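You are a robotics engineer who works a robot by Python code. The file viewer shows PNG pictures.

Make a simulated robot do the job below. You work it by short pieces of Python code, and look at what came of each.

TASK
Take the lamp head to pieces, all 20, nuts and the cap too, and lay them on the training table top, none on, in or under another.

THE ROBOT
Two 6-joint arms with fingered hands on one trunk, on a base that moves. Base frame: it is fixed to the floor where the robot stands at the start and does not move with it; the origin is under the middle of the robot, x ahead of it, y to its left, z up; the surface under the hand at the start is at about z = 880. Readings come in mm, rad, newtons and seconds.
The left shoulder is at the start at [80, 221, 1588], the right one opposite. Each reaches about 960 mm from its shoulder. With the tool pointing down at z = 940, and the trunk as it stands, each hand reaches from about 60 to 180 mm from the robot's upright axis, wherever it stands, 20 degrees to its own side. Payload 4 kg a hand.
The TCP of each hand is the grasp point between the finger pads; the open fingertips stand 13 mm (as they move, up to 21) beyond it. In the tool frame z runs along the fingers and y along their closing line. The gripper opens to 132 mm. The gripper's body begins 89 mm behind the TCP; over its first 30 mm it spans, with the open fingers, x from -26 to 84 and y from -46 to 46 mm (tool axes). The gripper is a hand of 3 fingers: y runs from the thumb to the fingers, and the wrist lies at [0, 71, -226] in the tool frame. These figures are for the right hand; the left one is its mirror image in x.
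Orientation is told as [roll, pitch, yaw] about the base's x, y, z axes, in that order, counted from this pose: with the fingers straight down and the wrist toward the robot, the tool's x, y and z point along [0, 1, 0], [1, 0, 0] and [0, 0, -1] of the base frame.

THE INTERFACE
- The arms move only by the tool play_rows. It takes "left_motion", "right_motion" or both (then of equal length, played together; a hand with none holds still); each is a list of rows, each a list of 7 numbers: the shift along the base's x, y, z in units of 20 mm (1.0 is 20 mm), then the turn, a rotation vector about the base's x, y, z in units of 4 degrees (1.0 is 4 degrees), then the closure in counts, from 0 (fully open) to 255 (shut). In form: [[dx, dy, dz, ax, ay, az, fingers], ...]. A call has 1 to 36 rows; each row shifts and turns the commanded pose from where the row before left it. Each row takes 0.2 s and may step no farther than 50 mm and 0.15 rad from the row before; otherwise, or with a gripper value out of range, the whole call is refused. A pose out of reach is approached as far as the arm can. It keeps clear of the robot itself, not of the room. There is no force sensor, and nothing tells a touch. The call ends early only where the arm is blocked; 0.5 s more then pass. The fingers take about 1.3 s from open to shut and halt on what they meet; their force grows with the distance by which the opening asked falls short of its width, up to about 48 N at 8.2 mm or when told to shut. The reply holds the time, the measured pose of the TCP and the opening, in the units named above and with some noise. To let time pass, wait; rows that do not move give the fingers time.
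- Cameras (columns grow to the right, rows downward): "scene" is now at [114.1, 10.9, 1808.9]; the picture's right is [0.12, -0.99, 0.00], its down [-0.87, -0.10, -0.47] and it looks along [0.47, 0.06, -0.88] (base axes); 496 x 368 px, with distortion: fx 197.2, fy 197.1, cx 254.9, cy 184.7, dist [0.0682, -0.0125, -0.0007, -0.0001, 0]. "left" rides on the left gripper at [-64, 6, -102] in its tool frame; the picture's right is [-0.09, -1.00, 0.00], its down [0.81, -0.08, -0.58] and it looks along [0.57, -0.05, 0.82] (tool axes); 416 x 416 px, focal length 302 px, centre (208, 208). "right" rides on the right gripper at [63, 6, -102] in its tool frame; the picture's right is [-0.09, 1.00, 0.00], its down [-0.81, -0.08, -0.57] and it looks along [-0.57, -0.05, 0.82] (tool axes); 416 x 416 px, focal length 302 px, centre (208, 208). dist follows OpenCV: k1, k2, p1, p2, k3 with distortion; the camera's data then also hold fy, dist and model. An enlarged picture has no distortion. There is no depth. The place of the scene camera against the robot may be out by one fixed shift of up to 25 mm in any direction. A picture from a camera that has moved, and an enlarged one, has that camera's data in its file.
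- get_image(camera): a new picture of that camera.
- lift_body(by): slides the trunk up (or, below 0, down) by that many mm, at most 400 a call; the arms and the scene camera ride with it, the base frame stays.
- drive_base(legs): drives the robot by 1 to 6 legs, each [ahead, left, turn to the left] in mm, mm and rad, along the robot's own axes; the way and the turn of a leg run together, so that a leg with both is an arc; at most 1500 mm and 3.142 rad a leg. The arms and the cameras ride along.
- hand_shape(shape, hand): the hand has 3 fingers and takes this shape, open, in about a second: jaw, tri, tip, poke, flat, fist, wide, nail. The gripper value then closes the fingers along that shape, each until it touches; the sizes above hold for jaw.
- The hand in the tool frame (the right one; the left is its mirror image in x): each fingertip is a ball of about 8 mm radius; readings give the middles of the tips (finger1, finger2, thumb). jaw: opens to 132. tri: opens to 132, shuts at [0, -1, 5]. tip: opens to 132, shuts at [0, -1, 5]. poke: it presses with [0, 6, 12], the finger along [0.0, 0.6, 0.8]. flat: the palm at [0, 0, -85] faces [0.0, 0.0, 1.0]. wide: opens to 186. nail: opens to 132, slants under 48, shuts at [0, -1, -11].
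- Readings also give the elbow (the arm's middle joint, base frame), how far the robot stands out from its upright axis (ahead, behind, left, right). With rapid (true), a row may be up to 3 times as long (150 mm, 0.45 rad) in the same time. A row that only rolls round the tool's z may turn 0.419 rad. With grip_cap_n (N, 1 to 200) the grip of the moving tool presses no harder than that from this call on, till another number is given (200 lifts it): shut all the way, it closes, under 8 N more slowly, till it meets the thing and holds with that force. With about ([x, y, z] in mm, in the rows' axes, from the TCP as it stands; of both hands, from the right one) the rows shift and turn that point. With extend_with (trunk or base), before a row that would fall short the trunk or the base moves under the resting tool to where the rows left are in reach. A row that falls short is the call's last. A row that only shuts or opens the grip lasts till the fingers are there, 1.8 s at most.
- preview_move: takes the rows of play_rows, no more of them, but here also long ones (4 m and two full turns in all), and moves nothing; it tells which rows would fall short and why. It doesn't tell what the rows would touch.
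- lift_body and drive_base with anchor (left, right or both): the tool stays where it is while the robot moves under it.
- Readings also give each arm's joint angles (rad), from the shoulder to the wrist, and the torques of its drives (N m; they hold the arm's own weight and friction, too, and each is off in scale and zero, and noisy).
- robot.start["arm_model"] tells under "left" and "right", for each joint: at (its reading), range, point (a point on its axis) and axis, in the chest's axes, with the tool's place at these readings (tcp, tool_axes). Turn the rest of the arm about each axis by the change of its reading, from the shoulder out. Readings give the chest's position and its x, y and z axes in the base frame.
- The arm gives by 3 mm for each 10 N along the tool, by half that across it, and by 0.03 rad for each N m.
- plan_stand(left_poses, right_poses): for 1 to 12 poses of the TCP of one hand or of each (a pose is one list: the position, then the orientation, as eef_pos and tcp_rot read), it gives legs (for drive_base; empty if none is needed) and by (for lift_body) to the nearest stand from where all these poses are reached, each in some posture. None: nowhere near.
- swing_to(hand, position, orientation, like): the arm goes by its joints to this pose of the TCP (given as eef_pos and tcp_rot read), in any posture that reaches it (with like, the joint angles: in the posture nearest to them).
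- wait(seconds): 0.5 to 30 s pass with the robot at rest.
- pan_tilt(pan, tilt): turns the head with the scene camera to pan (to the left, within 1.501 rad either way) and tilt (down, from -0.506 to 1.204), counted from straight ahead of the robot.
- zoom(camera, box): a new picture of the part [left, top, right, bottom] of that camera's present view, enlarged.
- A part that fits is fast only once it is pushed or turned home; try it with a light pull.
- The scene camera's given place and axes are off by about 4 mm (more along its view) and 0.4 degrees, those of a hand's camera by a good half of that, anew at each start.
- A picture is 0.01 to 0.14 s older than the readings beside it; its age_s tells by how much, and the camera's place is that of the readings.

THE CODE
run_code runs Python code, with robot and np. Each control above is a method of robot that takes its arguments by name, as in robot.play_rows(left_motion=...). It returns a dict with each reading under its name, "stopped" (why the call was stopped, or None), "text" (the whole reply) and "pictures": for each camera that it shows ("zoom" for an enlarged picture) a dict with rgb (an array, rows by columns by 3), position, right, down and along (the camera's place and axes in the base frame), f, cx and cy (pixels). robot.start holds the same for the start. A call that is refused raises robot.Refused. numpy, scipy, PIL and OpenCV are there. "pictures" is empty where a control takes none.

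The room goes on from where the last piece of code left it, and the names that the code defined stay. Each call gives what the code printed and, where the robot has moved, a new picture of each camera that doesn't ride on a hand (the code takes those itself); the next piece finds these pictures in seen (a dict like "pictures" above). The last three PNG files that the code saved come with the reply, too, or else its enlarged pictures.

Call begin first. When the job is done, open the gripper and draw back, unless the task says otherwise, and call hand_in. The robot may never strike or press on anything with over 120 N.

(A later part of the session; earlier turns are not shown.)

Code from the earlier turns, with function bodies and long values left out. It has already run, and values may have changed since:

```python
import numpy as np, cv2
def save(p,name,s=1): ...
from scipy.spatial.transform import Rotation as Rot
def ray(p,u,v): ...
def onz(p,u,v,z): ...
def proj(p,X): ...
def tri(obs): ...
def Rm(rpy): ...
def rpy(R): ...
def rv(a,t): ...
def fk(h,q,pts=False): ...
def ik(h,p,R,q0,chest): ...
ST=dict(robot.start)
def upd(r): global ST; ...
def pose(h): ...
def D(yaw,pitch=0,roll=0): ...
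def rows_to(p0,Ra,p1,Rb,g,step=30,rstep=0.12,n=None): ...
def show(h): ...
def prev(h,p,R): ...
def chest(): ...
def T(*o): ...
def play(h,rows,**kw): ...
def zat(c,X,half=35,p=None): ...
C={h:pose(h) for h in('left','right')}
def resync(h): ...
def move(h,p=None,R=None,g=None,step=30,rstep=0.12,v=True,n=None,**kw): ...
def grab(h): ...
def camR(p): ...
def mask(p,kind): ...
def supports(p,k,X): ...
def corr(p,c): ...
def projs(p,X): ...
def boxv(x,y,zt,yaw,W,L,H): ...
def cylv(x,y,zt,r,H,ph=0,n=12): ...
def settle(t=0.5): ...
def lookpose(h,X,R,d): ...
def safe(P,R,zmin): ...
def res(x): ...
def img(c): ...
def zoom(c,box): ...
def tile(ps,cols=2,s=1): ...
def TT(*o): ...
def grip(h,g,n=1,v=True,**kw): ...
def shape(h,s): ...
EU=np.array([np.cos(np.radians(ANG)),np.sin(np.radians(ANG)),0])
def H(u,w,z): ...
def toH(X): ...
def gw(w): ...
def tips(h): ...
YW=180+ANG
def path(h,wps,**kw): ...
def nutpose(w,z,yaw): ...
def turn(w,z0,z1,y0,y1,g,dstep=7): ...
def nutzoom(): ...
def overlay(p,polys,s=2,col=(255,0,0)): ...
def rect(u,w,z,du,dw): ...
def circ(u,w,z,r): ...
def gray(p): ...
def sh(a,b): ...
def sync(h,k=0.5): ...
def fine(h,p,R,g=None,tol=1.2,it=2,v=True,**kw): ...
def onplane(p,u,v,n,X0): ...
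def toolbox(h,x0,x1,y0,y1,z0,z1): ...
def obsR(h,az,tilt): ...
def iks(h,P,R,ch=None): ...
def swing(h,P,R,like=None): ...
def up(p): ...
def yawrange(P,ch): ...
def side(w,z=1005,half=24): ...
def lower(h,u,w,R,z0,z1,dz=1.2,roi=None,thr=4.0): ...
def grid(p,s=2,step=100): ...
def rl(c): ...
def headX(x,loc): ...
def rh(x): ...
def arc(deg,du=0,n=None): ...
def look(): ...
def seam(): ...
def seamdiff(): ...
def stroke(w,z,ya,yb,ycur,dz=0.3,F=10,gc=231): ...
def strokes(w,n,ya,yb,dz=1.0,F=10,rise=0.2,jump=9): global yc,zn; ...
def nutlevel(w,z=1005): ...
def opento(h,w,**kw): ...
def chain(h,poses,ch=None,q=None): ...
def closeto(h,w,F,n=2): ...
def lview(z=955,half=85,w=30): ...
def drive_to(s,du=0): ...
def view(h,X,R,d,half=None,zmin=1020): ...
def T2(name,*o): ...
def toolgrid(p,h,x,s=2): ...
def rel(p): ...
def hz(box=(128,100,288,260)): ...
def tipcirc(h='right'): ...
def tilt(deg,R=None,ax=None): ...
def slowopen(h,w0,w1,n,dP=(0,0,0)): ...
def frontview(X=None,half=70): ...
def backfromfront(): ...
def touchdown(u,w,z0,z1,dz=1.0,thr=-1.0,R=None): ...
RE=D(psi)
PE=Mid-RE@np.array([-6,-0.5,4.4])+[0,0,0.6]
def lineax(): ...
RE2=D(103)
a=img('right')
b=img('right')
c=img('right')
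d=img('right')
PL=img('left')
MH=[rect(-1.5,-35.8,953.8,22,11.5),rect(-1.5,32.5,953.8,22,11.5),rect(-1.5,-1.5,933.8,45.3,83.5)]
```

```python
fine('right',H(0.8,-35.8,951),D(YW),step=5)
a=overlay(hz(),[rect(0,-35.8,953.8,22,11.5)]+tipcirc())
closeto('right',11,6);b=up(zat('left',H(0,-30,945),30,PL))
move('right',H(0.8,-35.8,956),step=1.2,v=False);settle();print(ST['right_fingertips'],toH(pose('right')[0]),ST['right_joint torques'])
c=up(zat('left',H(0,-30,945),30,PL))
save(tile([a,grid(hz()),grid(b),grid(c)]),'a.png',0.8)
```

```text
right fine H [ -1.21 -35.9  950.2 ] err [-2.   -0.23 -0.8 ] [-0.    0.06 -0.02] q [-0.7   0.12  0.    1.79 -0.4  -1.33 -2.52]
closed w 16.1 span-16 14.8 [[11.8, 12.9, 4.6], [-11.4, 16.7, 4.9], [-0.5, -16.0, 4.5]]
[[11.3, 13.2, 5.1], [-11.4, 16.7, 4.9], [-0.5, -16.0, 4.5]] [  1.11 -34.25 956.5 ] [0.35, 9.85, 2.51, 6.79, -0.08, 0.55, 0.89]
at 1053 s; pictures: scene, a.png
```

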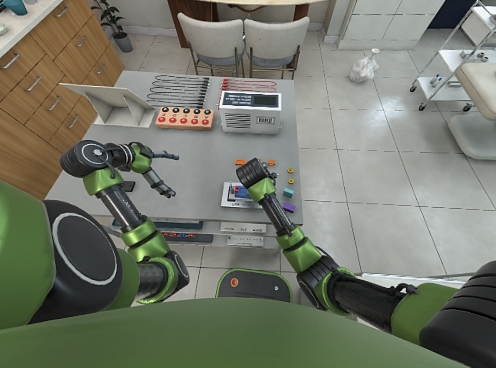

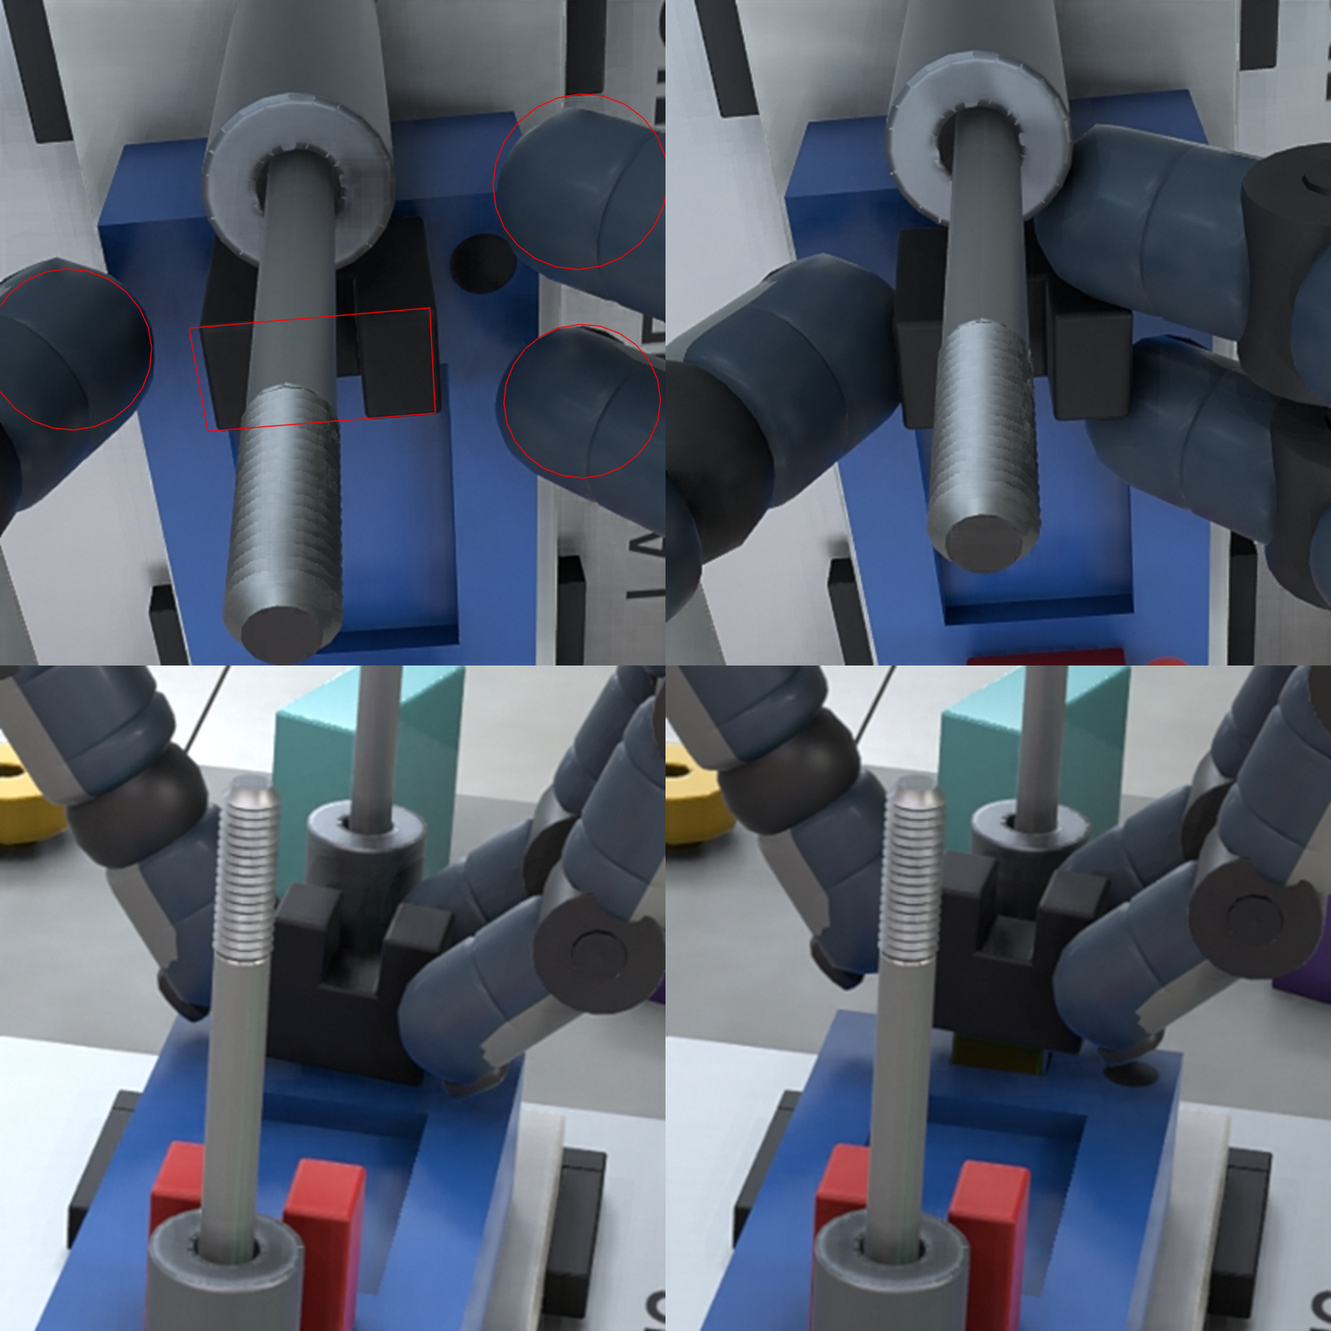

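```python
ss=[]
for z in (962,968,978):
    move('right',H(0.3,-35.0,z),step=1.5,v=False);print(ST['right_fingertips'],toH(pose('right')[0]),np.array(ST['right_joint torques'])[[1,3]])
    ss.append(up(zat('left',H(0,-30,955),30,PL)))
save(tile(ss+[hz()],4),'a.png',1.1)
```

```text
[[11.3, 13.2, 5.1], [-11.4, 16.7, 4.9], [-0.8, -16.3, 3.4]] [ -0.71 -34.43 962.9 ] [9.65 6.6 ]
[[11.3, 13.2, 5.1], [-11.4, 16.7, 4.9], [-0.8, -16.3, 3.4]] [  1.35 -35.07 967.7 ] [9.92 6.82]
[[11.3, 13.2, 5.1], [-11.4, 16.7, 4.9], [-0.8, -16.3, 3.4]] [  1.12 -34.15 978.4 ] [9.84 6.88]
at 1057 s; pictures: scene, a.png
```

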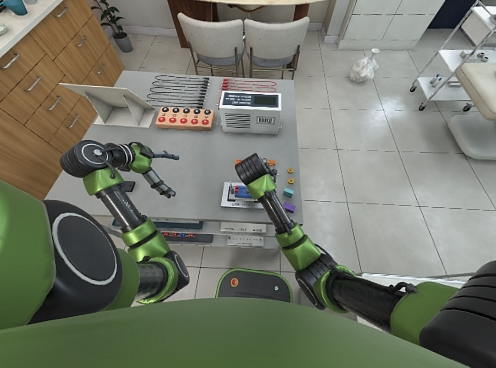

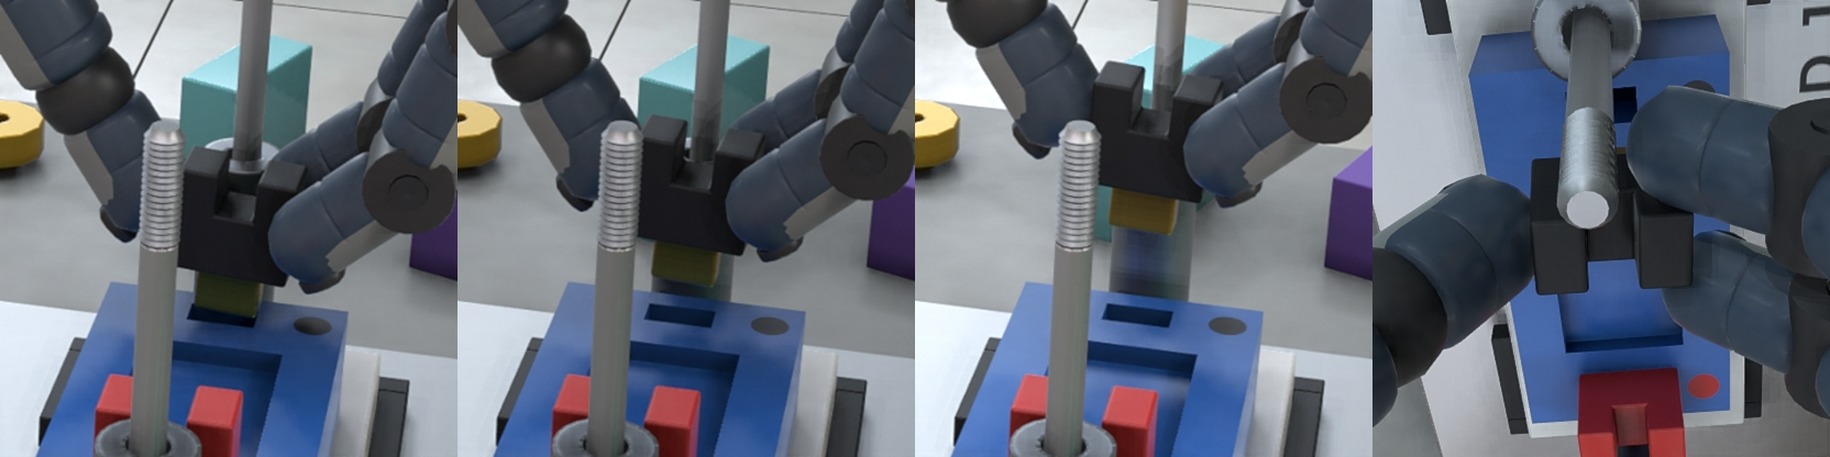

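```python
RP=tilt(5)
chain('right',[(H(115,75,990),RP),(H(115,75,903),RP)])
move('right',H(0.3,-35,992),step=5,v=False)
move('right',H(0.3,-5,1000),step=6,v=False)
move('right',H(110,-5,1000),step=10,v=False)
move('right',H(115,75,940),RP,step=10,v=False)
lower('right',115,75,RP,910,901,roi=(185,150,230,210))
PL=img('left');a=up(zat('left',H(115,75,895),28,PL))
save(tile([a,hz()]),'a.png',1.5)
```

```text
[115.  75. 990.] 184 [-0.72  0.64  0.    1.12 -0.37 -1.28 -2.47] OK
[115.  75. 903.] 184 [-0.72  0.66  0.    0.84 -0.41 -1.03 -2.36] OK
['z908.8 e1.1 dt-0.8 d1.3', 'z907.6 e1.4 dt0.4 d1.1', 'z906.4 e1.7 dt0.1 d2.0', 'z905.2 e0.8 dt-0.2 d2.9', 'z904.0 e0.8 dt-1.0 d5.9', 'z902.8 e1.7 dt-1.9 d6.4']
at 1072 s; pictures: scene, a.png
```

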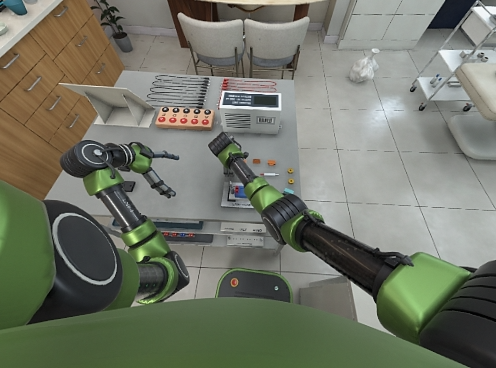

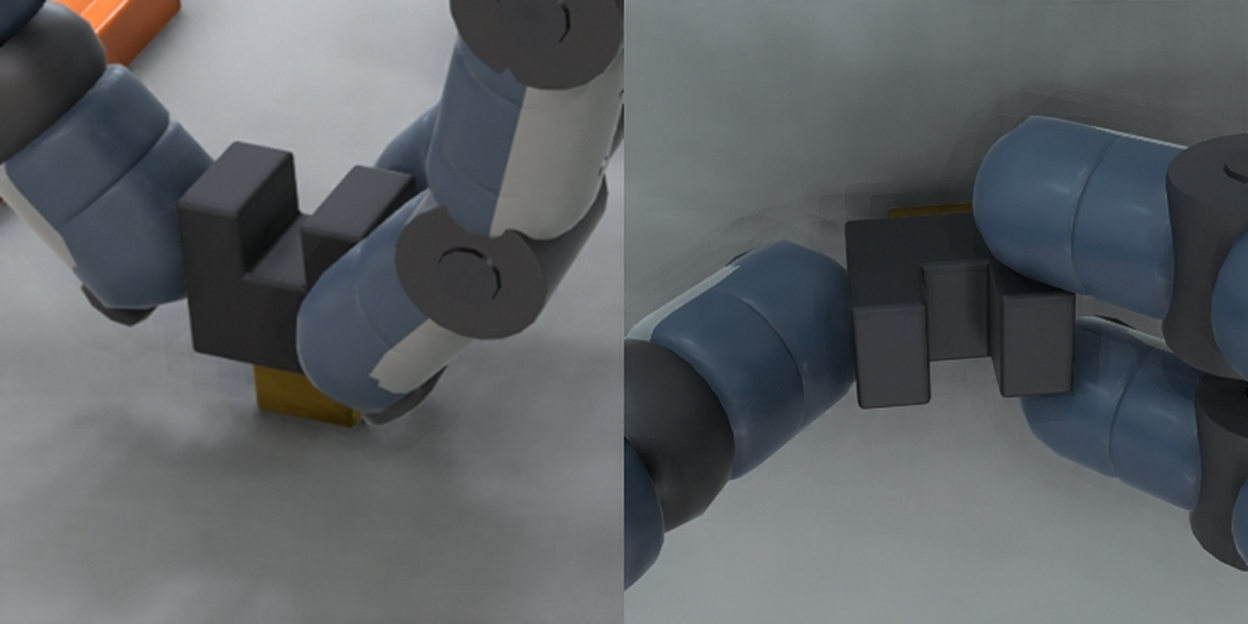

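```python
move('right',H(115,75,903.8),v=False)
slowopen('right',11,36,10);opento('right',36);sync('right',0.3);a=up(zat('left',H(115,75,895),28,PL))
move('right',H(115,75,950),step=6,v=False);b=up(zat('left',H(115,75,895),28,PL))
move('right',H(100,40,1040),D(YW),v=False)
fine('right',H(0.3,32,1035),D(YW))
fine('right',H(0.3,32,972),D(YW),step=10);PL=img('left')
MH=[rect(0,32.3,953.8,22,11.5),rect(0,-1.5,933.8,45.3,83.5),circ(-1,53.5,957.6,7.5)]
save(tile([a,b,overlay(hz((118,70,298,250)),MH+tipcirc(),1)],3),'a.png',1.4)
```

```text
open 36.1
right fine H [  -0.38   33.2  1036.5 ] err [-0.76  1.15  1.5 ] [ 0.28  0.13 -0.02] q [-0.82  0.3   0.    1.8  -0.45 -1.55 -2.51]
right fine H [  0.45  32.04 972.1 ] err [0.14 0.05 0.1 ] [-0.23  0.04  0.03] q [-0.82  0.26  0.    1.68 -0.46 -1.4  -2.44]
at 1086 s; pictures: scene, a.png
```

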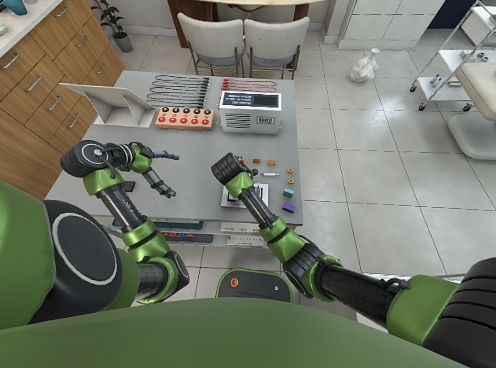

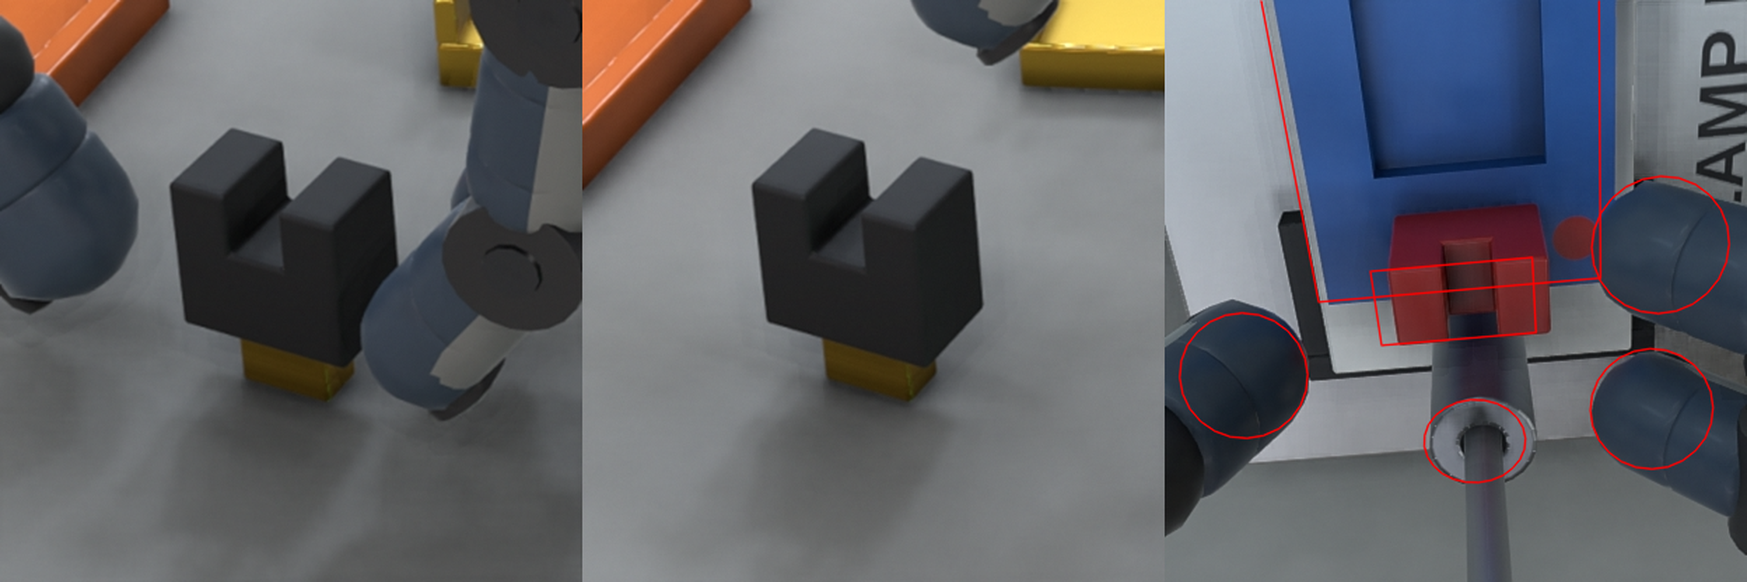

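```python
move('right',H(-1.5,32.3,951),step=4,v=False);settle();print(toH(pose('right')[0]))
a=overlay(hz(),[rect(-2.2,32.3,953.8,22,11.5)]+tipcirc(),1)
closeto('right',10,6);b=hz()
move('right',H(-1.5,32.3,957),step=1.2,v=False);print(ST['right_fingertips']);c=up(zat('left',H(0,30,950),36,PL))
move('right',H(-1.5,32.0,968),step=1.5,v=False);print(ST['right_fingertips']);d=up(zat('left',H(0,30,950),36,PL))
save(tile([a,b,c,d],4),'a.png',1.1)
```

```text
[ -0.76  30.52 950.9 ]
closed w 17.2 span-16 14.2 [[12.3, 11.3, 3.6], [-12.4, 17.7, 5.2], [0.1, -15.7, 2.9]]
[[12.3, 11.3, 3.6], [-12.4, 17.7, 5.2], [0.1, -15.7, 2.9]]
[[12.3, 11.3, 3.6], [-12.5, 17.2, 5.1], [0.1, -15.7, 2.9]]
at 1094 s; pictures: scene, a.png
```

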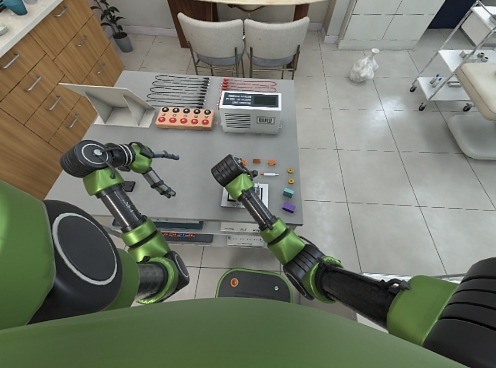

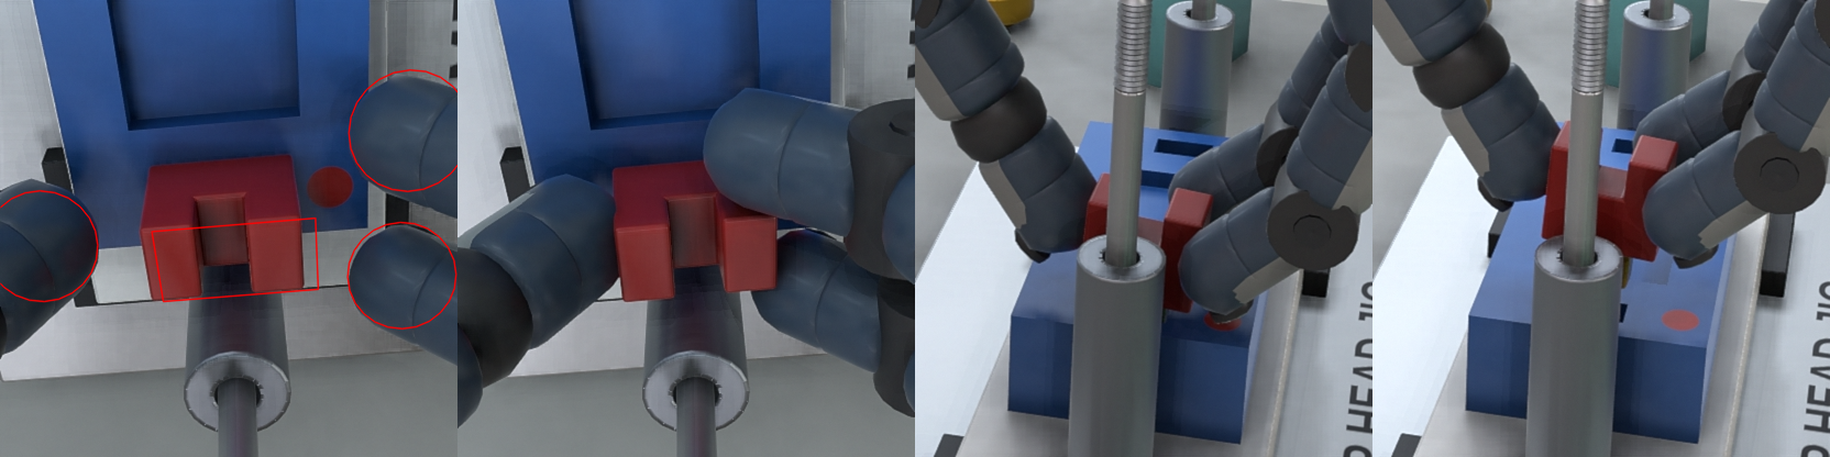

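```python
RP=tilt(5)
chain('right',[(H(100,130,990),RP),(H(100,130,901),RP)])
move('right',H(-1.5,32,992),step=4,v=False)
move('right',H(0,5,1000),step=6,v=False)
move('right',H(90,5,1000),step=10,v=False)
move('right',H(100,130,965),RP,step=10,v=False)
move('right',H(100,130,930),RP,step=10,v=False)
lower('right',100,130,RP,910,901,roi=(185,150,230,210))
PL=img('left');a=up(zat('left',H(100,130,895),28,PL));a1=hz()
P,R=C['right'];move('right',P+[0,0,1],v=False)
slowopen('right',10,36,10);opento('right',36);sync('right',0.3)
move('right',H(100,130,950),step=6,v=False);b=up(zat('left',H(105,110,895),45,PL))
save(tile([a,a1,b,img('right')],4),'a.png',1.1)
```

```text
[100. 130. 990.] 184 [-0.8   0.73  0.    0.97 -0.42 -1.25 -2.37] OK
[100. 130. 901.] 184 [-0.8   0.79  0.    0.6  -0.48 -0.97 -2.21] OK
['z908.8 e0.4 dt0.9 d1.8', 'z907.6 e-0.7 dt0.5 d2.9', 'z906.4 e0.2 dt-1.0 d3.0', 'z905.2 e1.2 dt-0.6 d3.1', 'z904.0 e2.0 dt-1.4 d4.0', 'z902.8 e2.9 dt-2.7 d4.3']
open 36.5
at 1114 s; pictures: scene, a.png
```

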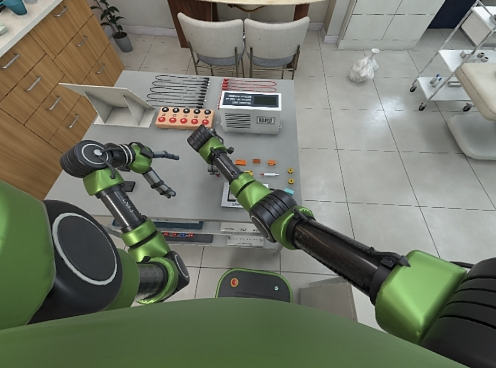

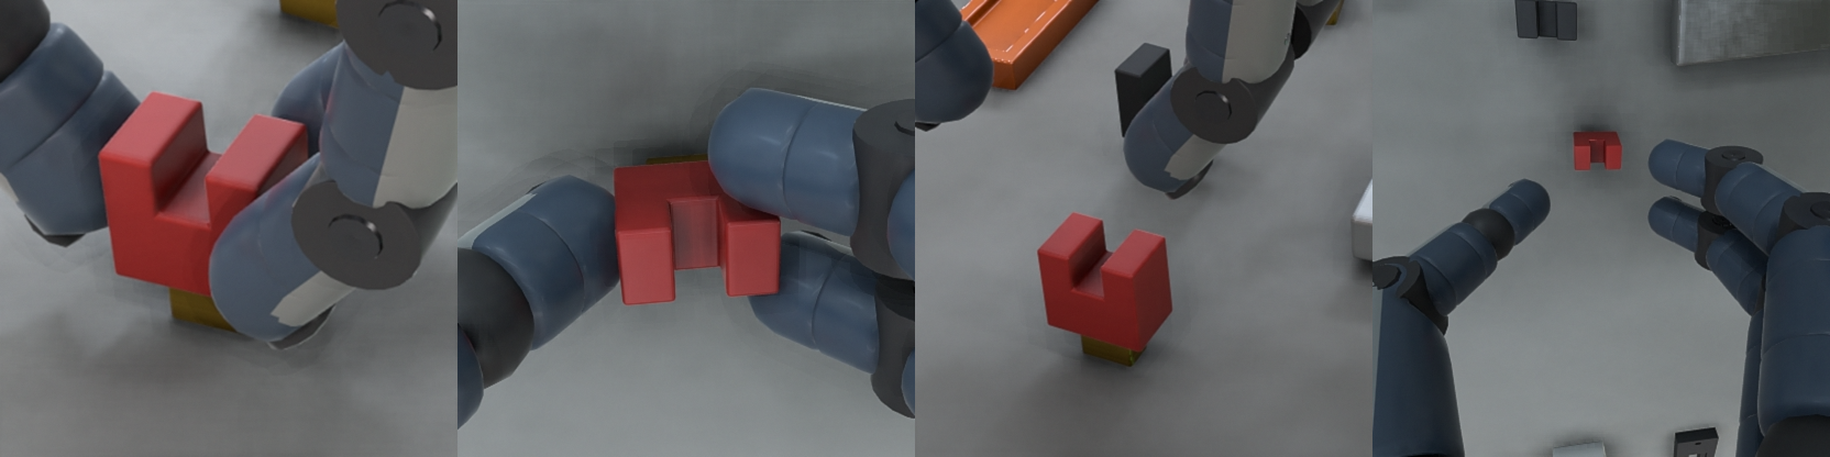

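```python
move('right',H(90,100,1040),D(YW),g=gw(60),v=False)
fine('right',H(-1.5,-1.5,1035),D(YW))
fine('right',H(-1.5,-1.5,955),D(YW),step=10);PL=img('left')
a=overlay(rel(img('right')),[rect(-1.5,-1.5,933.8,45.3,83.5)]+tipcirc(),1)
move('right',H(-1.7,-1.5,931),step=5,v=False);settle();print([toH(t) for t in tips('right')])
closeto('right',37,10)
ss=[a]
for z in (936,944,960):
    move('right',H(-1.7,-1.5,z),step=1.5,v=False);print(z,toH(pose('right')[0]),np.array(ST['right_joint torques'])[[1,3]]);ss.append(up(zat('left',H(0,0,930),50,PL)))
    if ST['right_joint torques'][1]>13.5: break
save(tile(ss,2),'a.png',1.7)
```

```text
right fine H [  -1.43   -1.91 1034.9 ] err [ 0.1 -0.4 -0.1] [-0.17 -0.01  0.03] q [-0.77  0.25  0.    1.88 -0.43 -1.56 -2.56]
right fine H [ -1.53  -1.9  954.5 ] err [-0.  -0.4 -0.5] [-0.17 -0.01  0.03] q [-0.77  0.18  0.    1.73 -0.44 -1.36 -2.47]
[array([-39.7 , -11.83, 928.14]), array([-39.31,  11.56, 927.47]), array([ 37.8 ,  -0.59, 928.4 ])]
closed w 43.2 span-16 42.2 [[11.6, 29.6, 4.5], [-12.2, 27.8, 5.5], [-0.1, -29.5, 3.9]]
936 [ -1.3    0.09 935.  ] [10.29  7.58]
944 [ -2.1   -1.46 943.  ] [10.94  7.39]
960 [ -1.96  -0.87 961.2 ] [11.43  7.64]
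at 1131 s; pictures: scene, a.png
```

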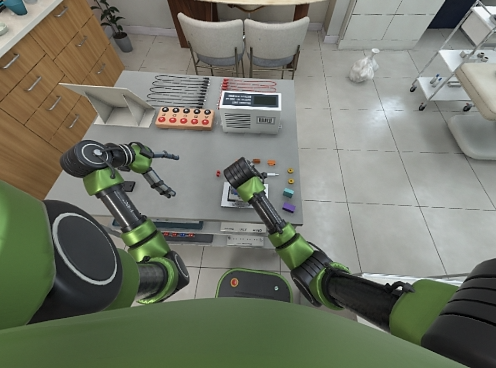

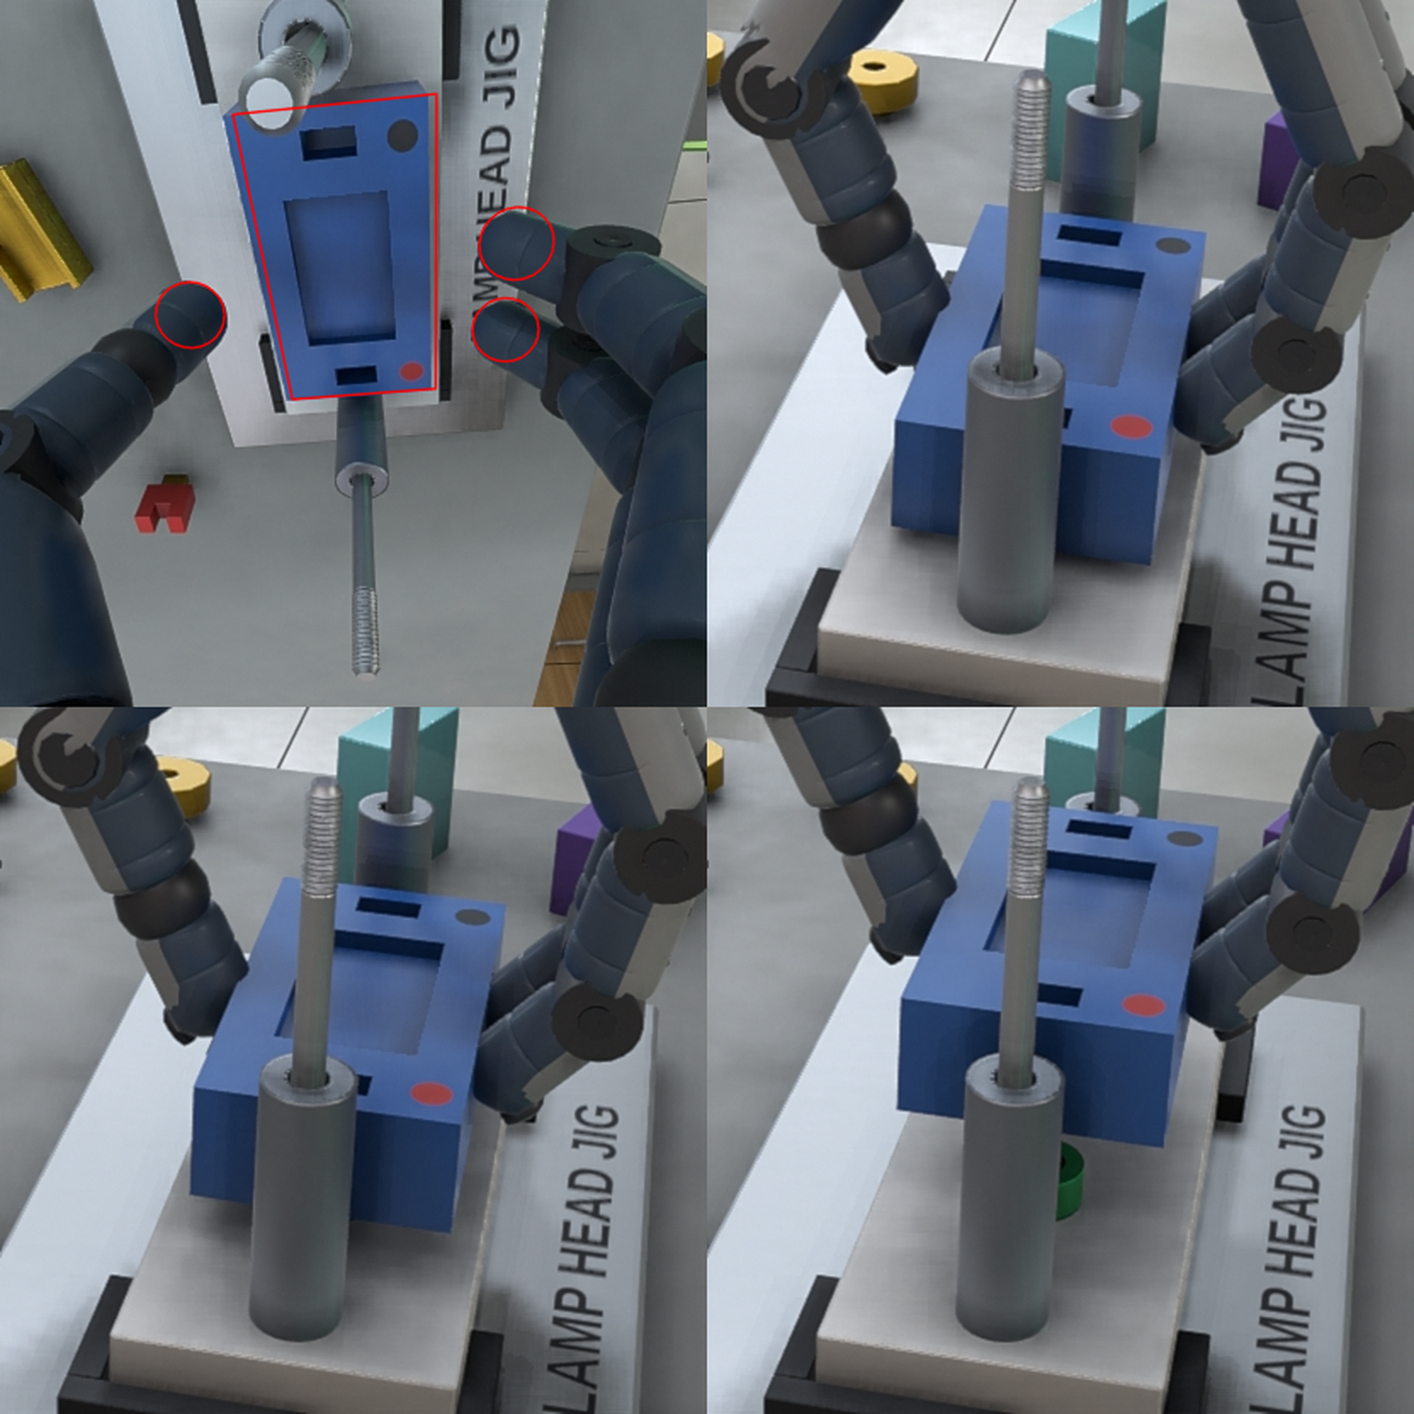

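```python
move('right',H(-1.7,-1.5,1045),step=6,v=False);settle()
a=up(zat('left',H(0,0,925),50,PL));b=up(zat('left',H(0,0,1030),55,PL));s=zat('scene',H(0,0,920),24,img('scene'))
save(tile([grid(a),grid(b)]),'a.png',0.9);save(s,'b.png',1.6)
```

```text
at 1135 s; pictures: scene, a.png, b.png
```

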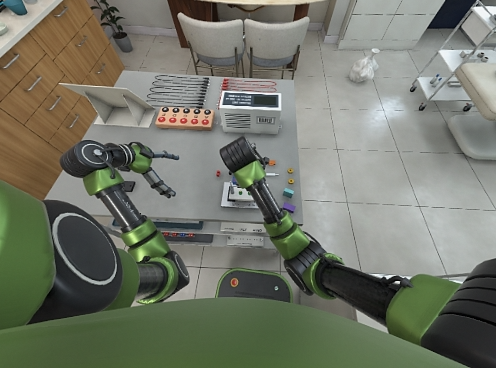

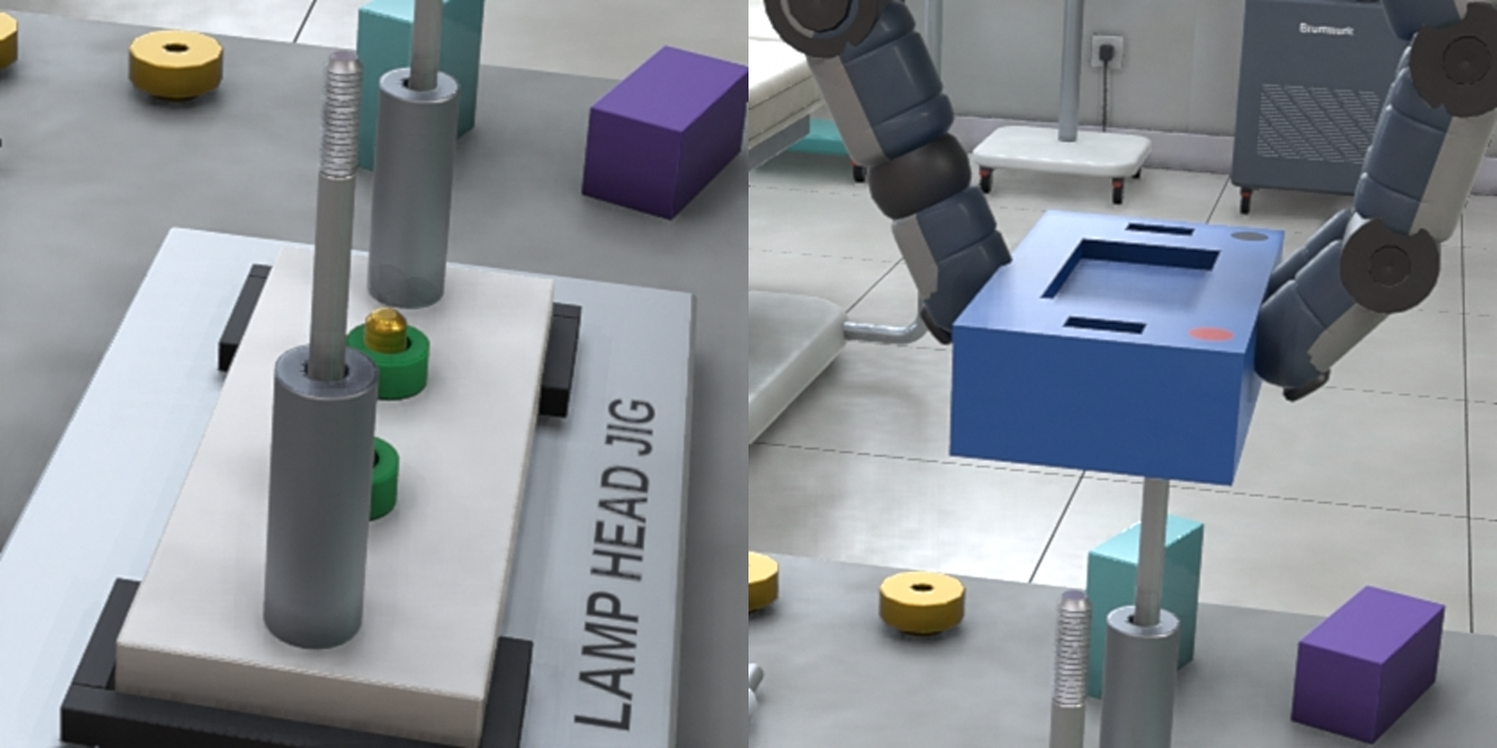

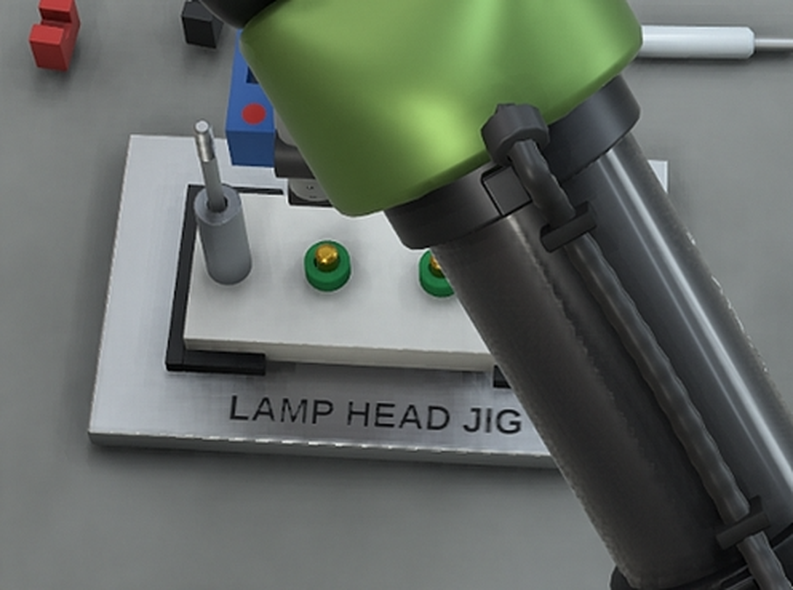

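```python
RT=Rot.from_rotvec(EU*np.radians(35)).as_matrix()@D(YW);print(RT[:,2])
chain('right',[(H(0,-10,1090),D(YW)),(H(0,10,1105),RT)])
move('right',H(0,-10,1090),step=10,v=False)
move('right',H(0,10,1105),RT,rstep=0.07,v=False);settle();PL=img('left')
b=up(zat('left',H(0,20,1090),60,PL));s=zat('scene',H(0,0,920),24,img('scene'))
save(b,'a.png',2);save(s,'b.png',1.6)
```

```text
[-0.04  0.57 -0.82]
[   0.  -10. 1090.] 184 [-0.74  0.32  0.    1.95 -0.42 -1.69 -2.64] OK
[  -0.   10. 1105.] 184 [-0.52  0.14  0.    2.11  0.12 -1.37 -2.43] OK
at 1139 s; pictures: scene, a.png, b.png
```

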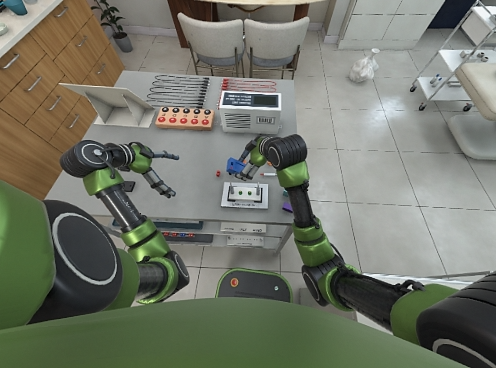

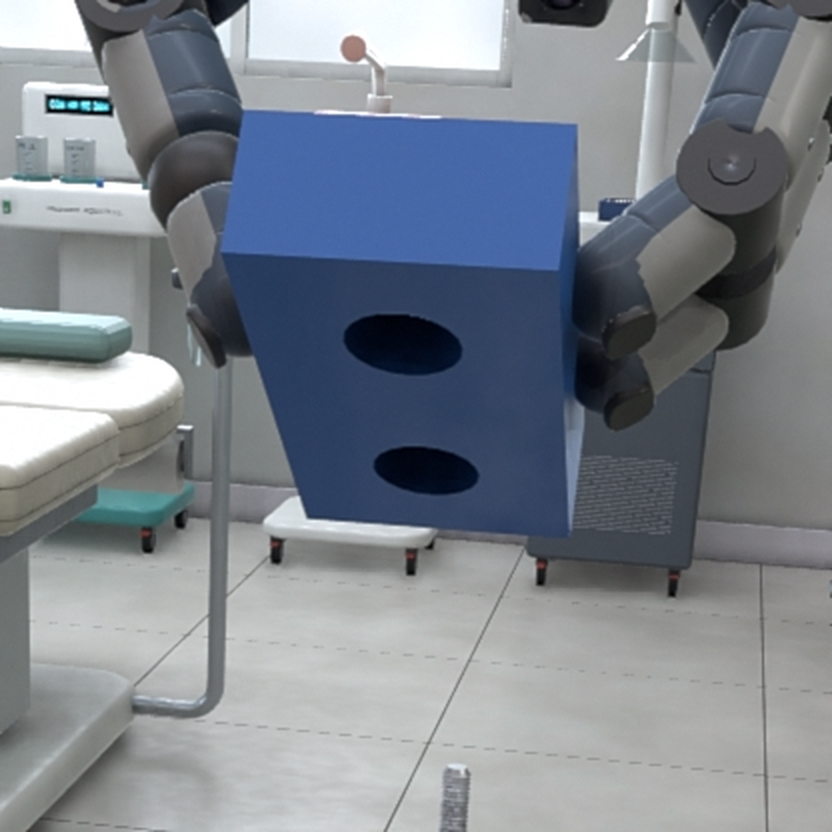

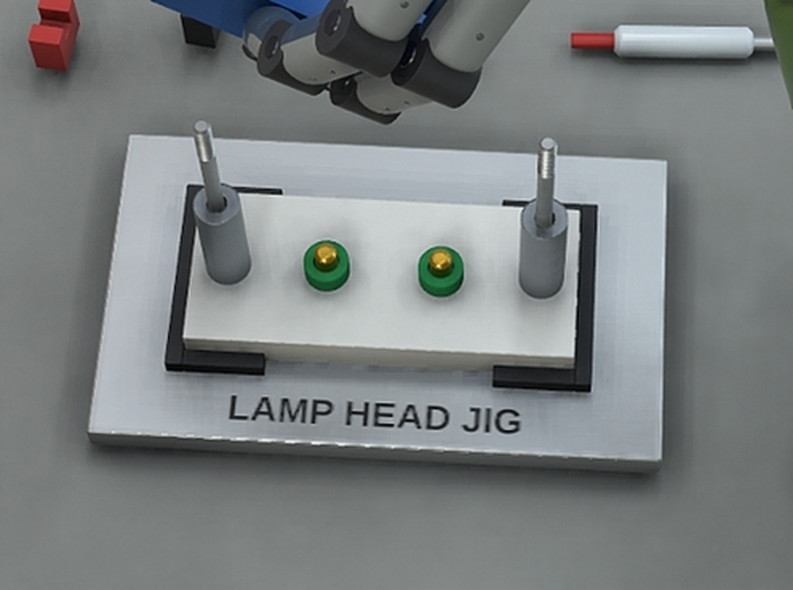

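```python
move('right',H(0,0,1060),D(YW),rstep=0.08,v=False)
drive_to(300)
chain('right',[(H(15,415,900),D(YW))])
move('right',H(15,415,1000),D(YW),step=15,v=False)
move('right',H(15,415,925),D(YW),step=15,v=False)
lower('right',15,415,D(YW),905,895,roi=(160,100,250,280))
PL=img('left');b=up(zat('left',H(15,415,895),60,PL))
P,R=C['right'];move('right',P+[0,0,1.2],v=False)
opento('right',60);sync('right',0.4)
move('right',H(15,415,960),step=10,v=False)
save(tile([b,img('right')],2),'a.png',1.3)
move('right',H(0,260,1070),D(YW),g=gw(32),v=False)
drive_to(0)
```

```text
drive None [72.5, 295.4, -0.002] right at [  -3.77  288.8  1062.  ]
[ 15. 415. 900.] 184 [-0.92  0.47  0.    1.14 -0.55 -1.17 -2.19] OK
['z903.8 e0.6 dt0.6 d1.7', 'z902.6 e1.1 dt1.1 d2.2', 'z901.4 e0.9 dt0.0 d3.2', 'z900.2 e0.3 dt0.2 d3.9', 'z899.0 e1.4 dt-0.4 d4.0', 'z897.8 e2.2 dt-1.1 d4.4', 'z896.6 e2.6 dt-2.5 d5.5']
open 59.8
drive None [86.0, 4.0, -0.001] right at [  -1.    -26.79 1069.6 ]
at 1163 s; pictures: scene, a.png
```

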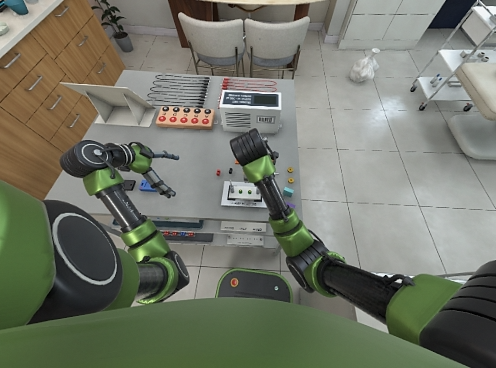

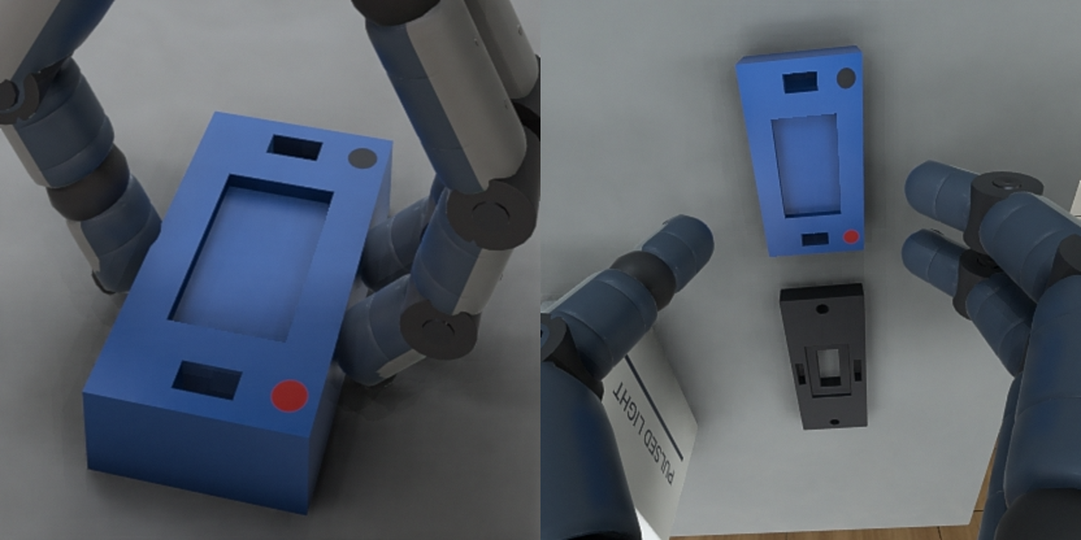

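```python
opento('right',100,grip_cap_n=20)
V4=[]
X=H(0,0,920)
for R,d in [(D(YW,0,0),270),(D(YW,-35,0),330)]:
    v=view('right',X,R,d,half=302*72/d)
    if v: V4.append(v)
pf,F5=frontview(H(0,0,935),72)
F6=up(zat('right',H(0,0,918),36,pf))
save(tile([grid(v[1]) for v in V4]+[grid(F5),grid(F6)]),'a.png')
```

```text
open 101.6
skip [  88.1  -125.1  1064.13] 7.420859958706818e-14
at 1171 s; pictures: scene, a.png
```

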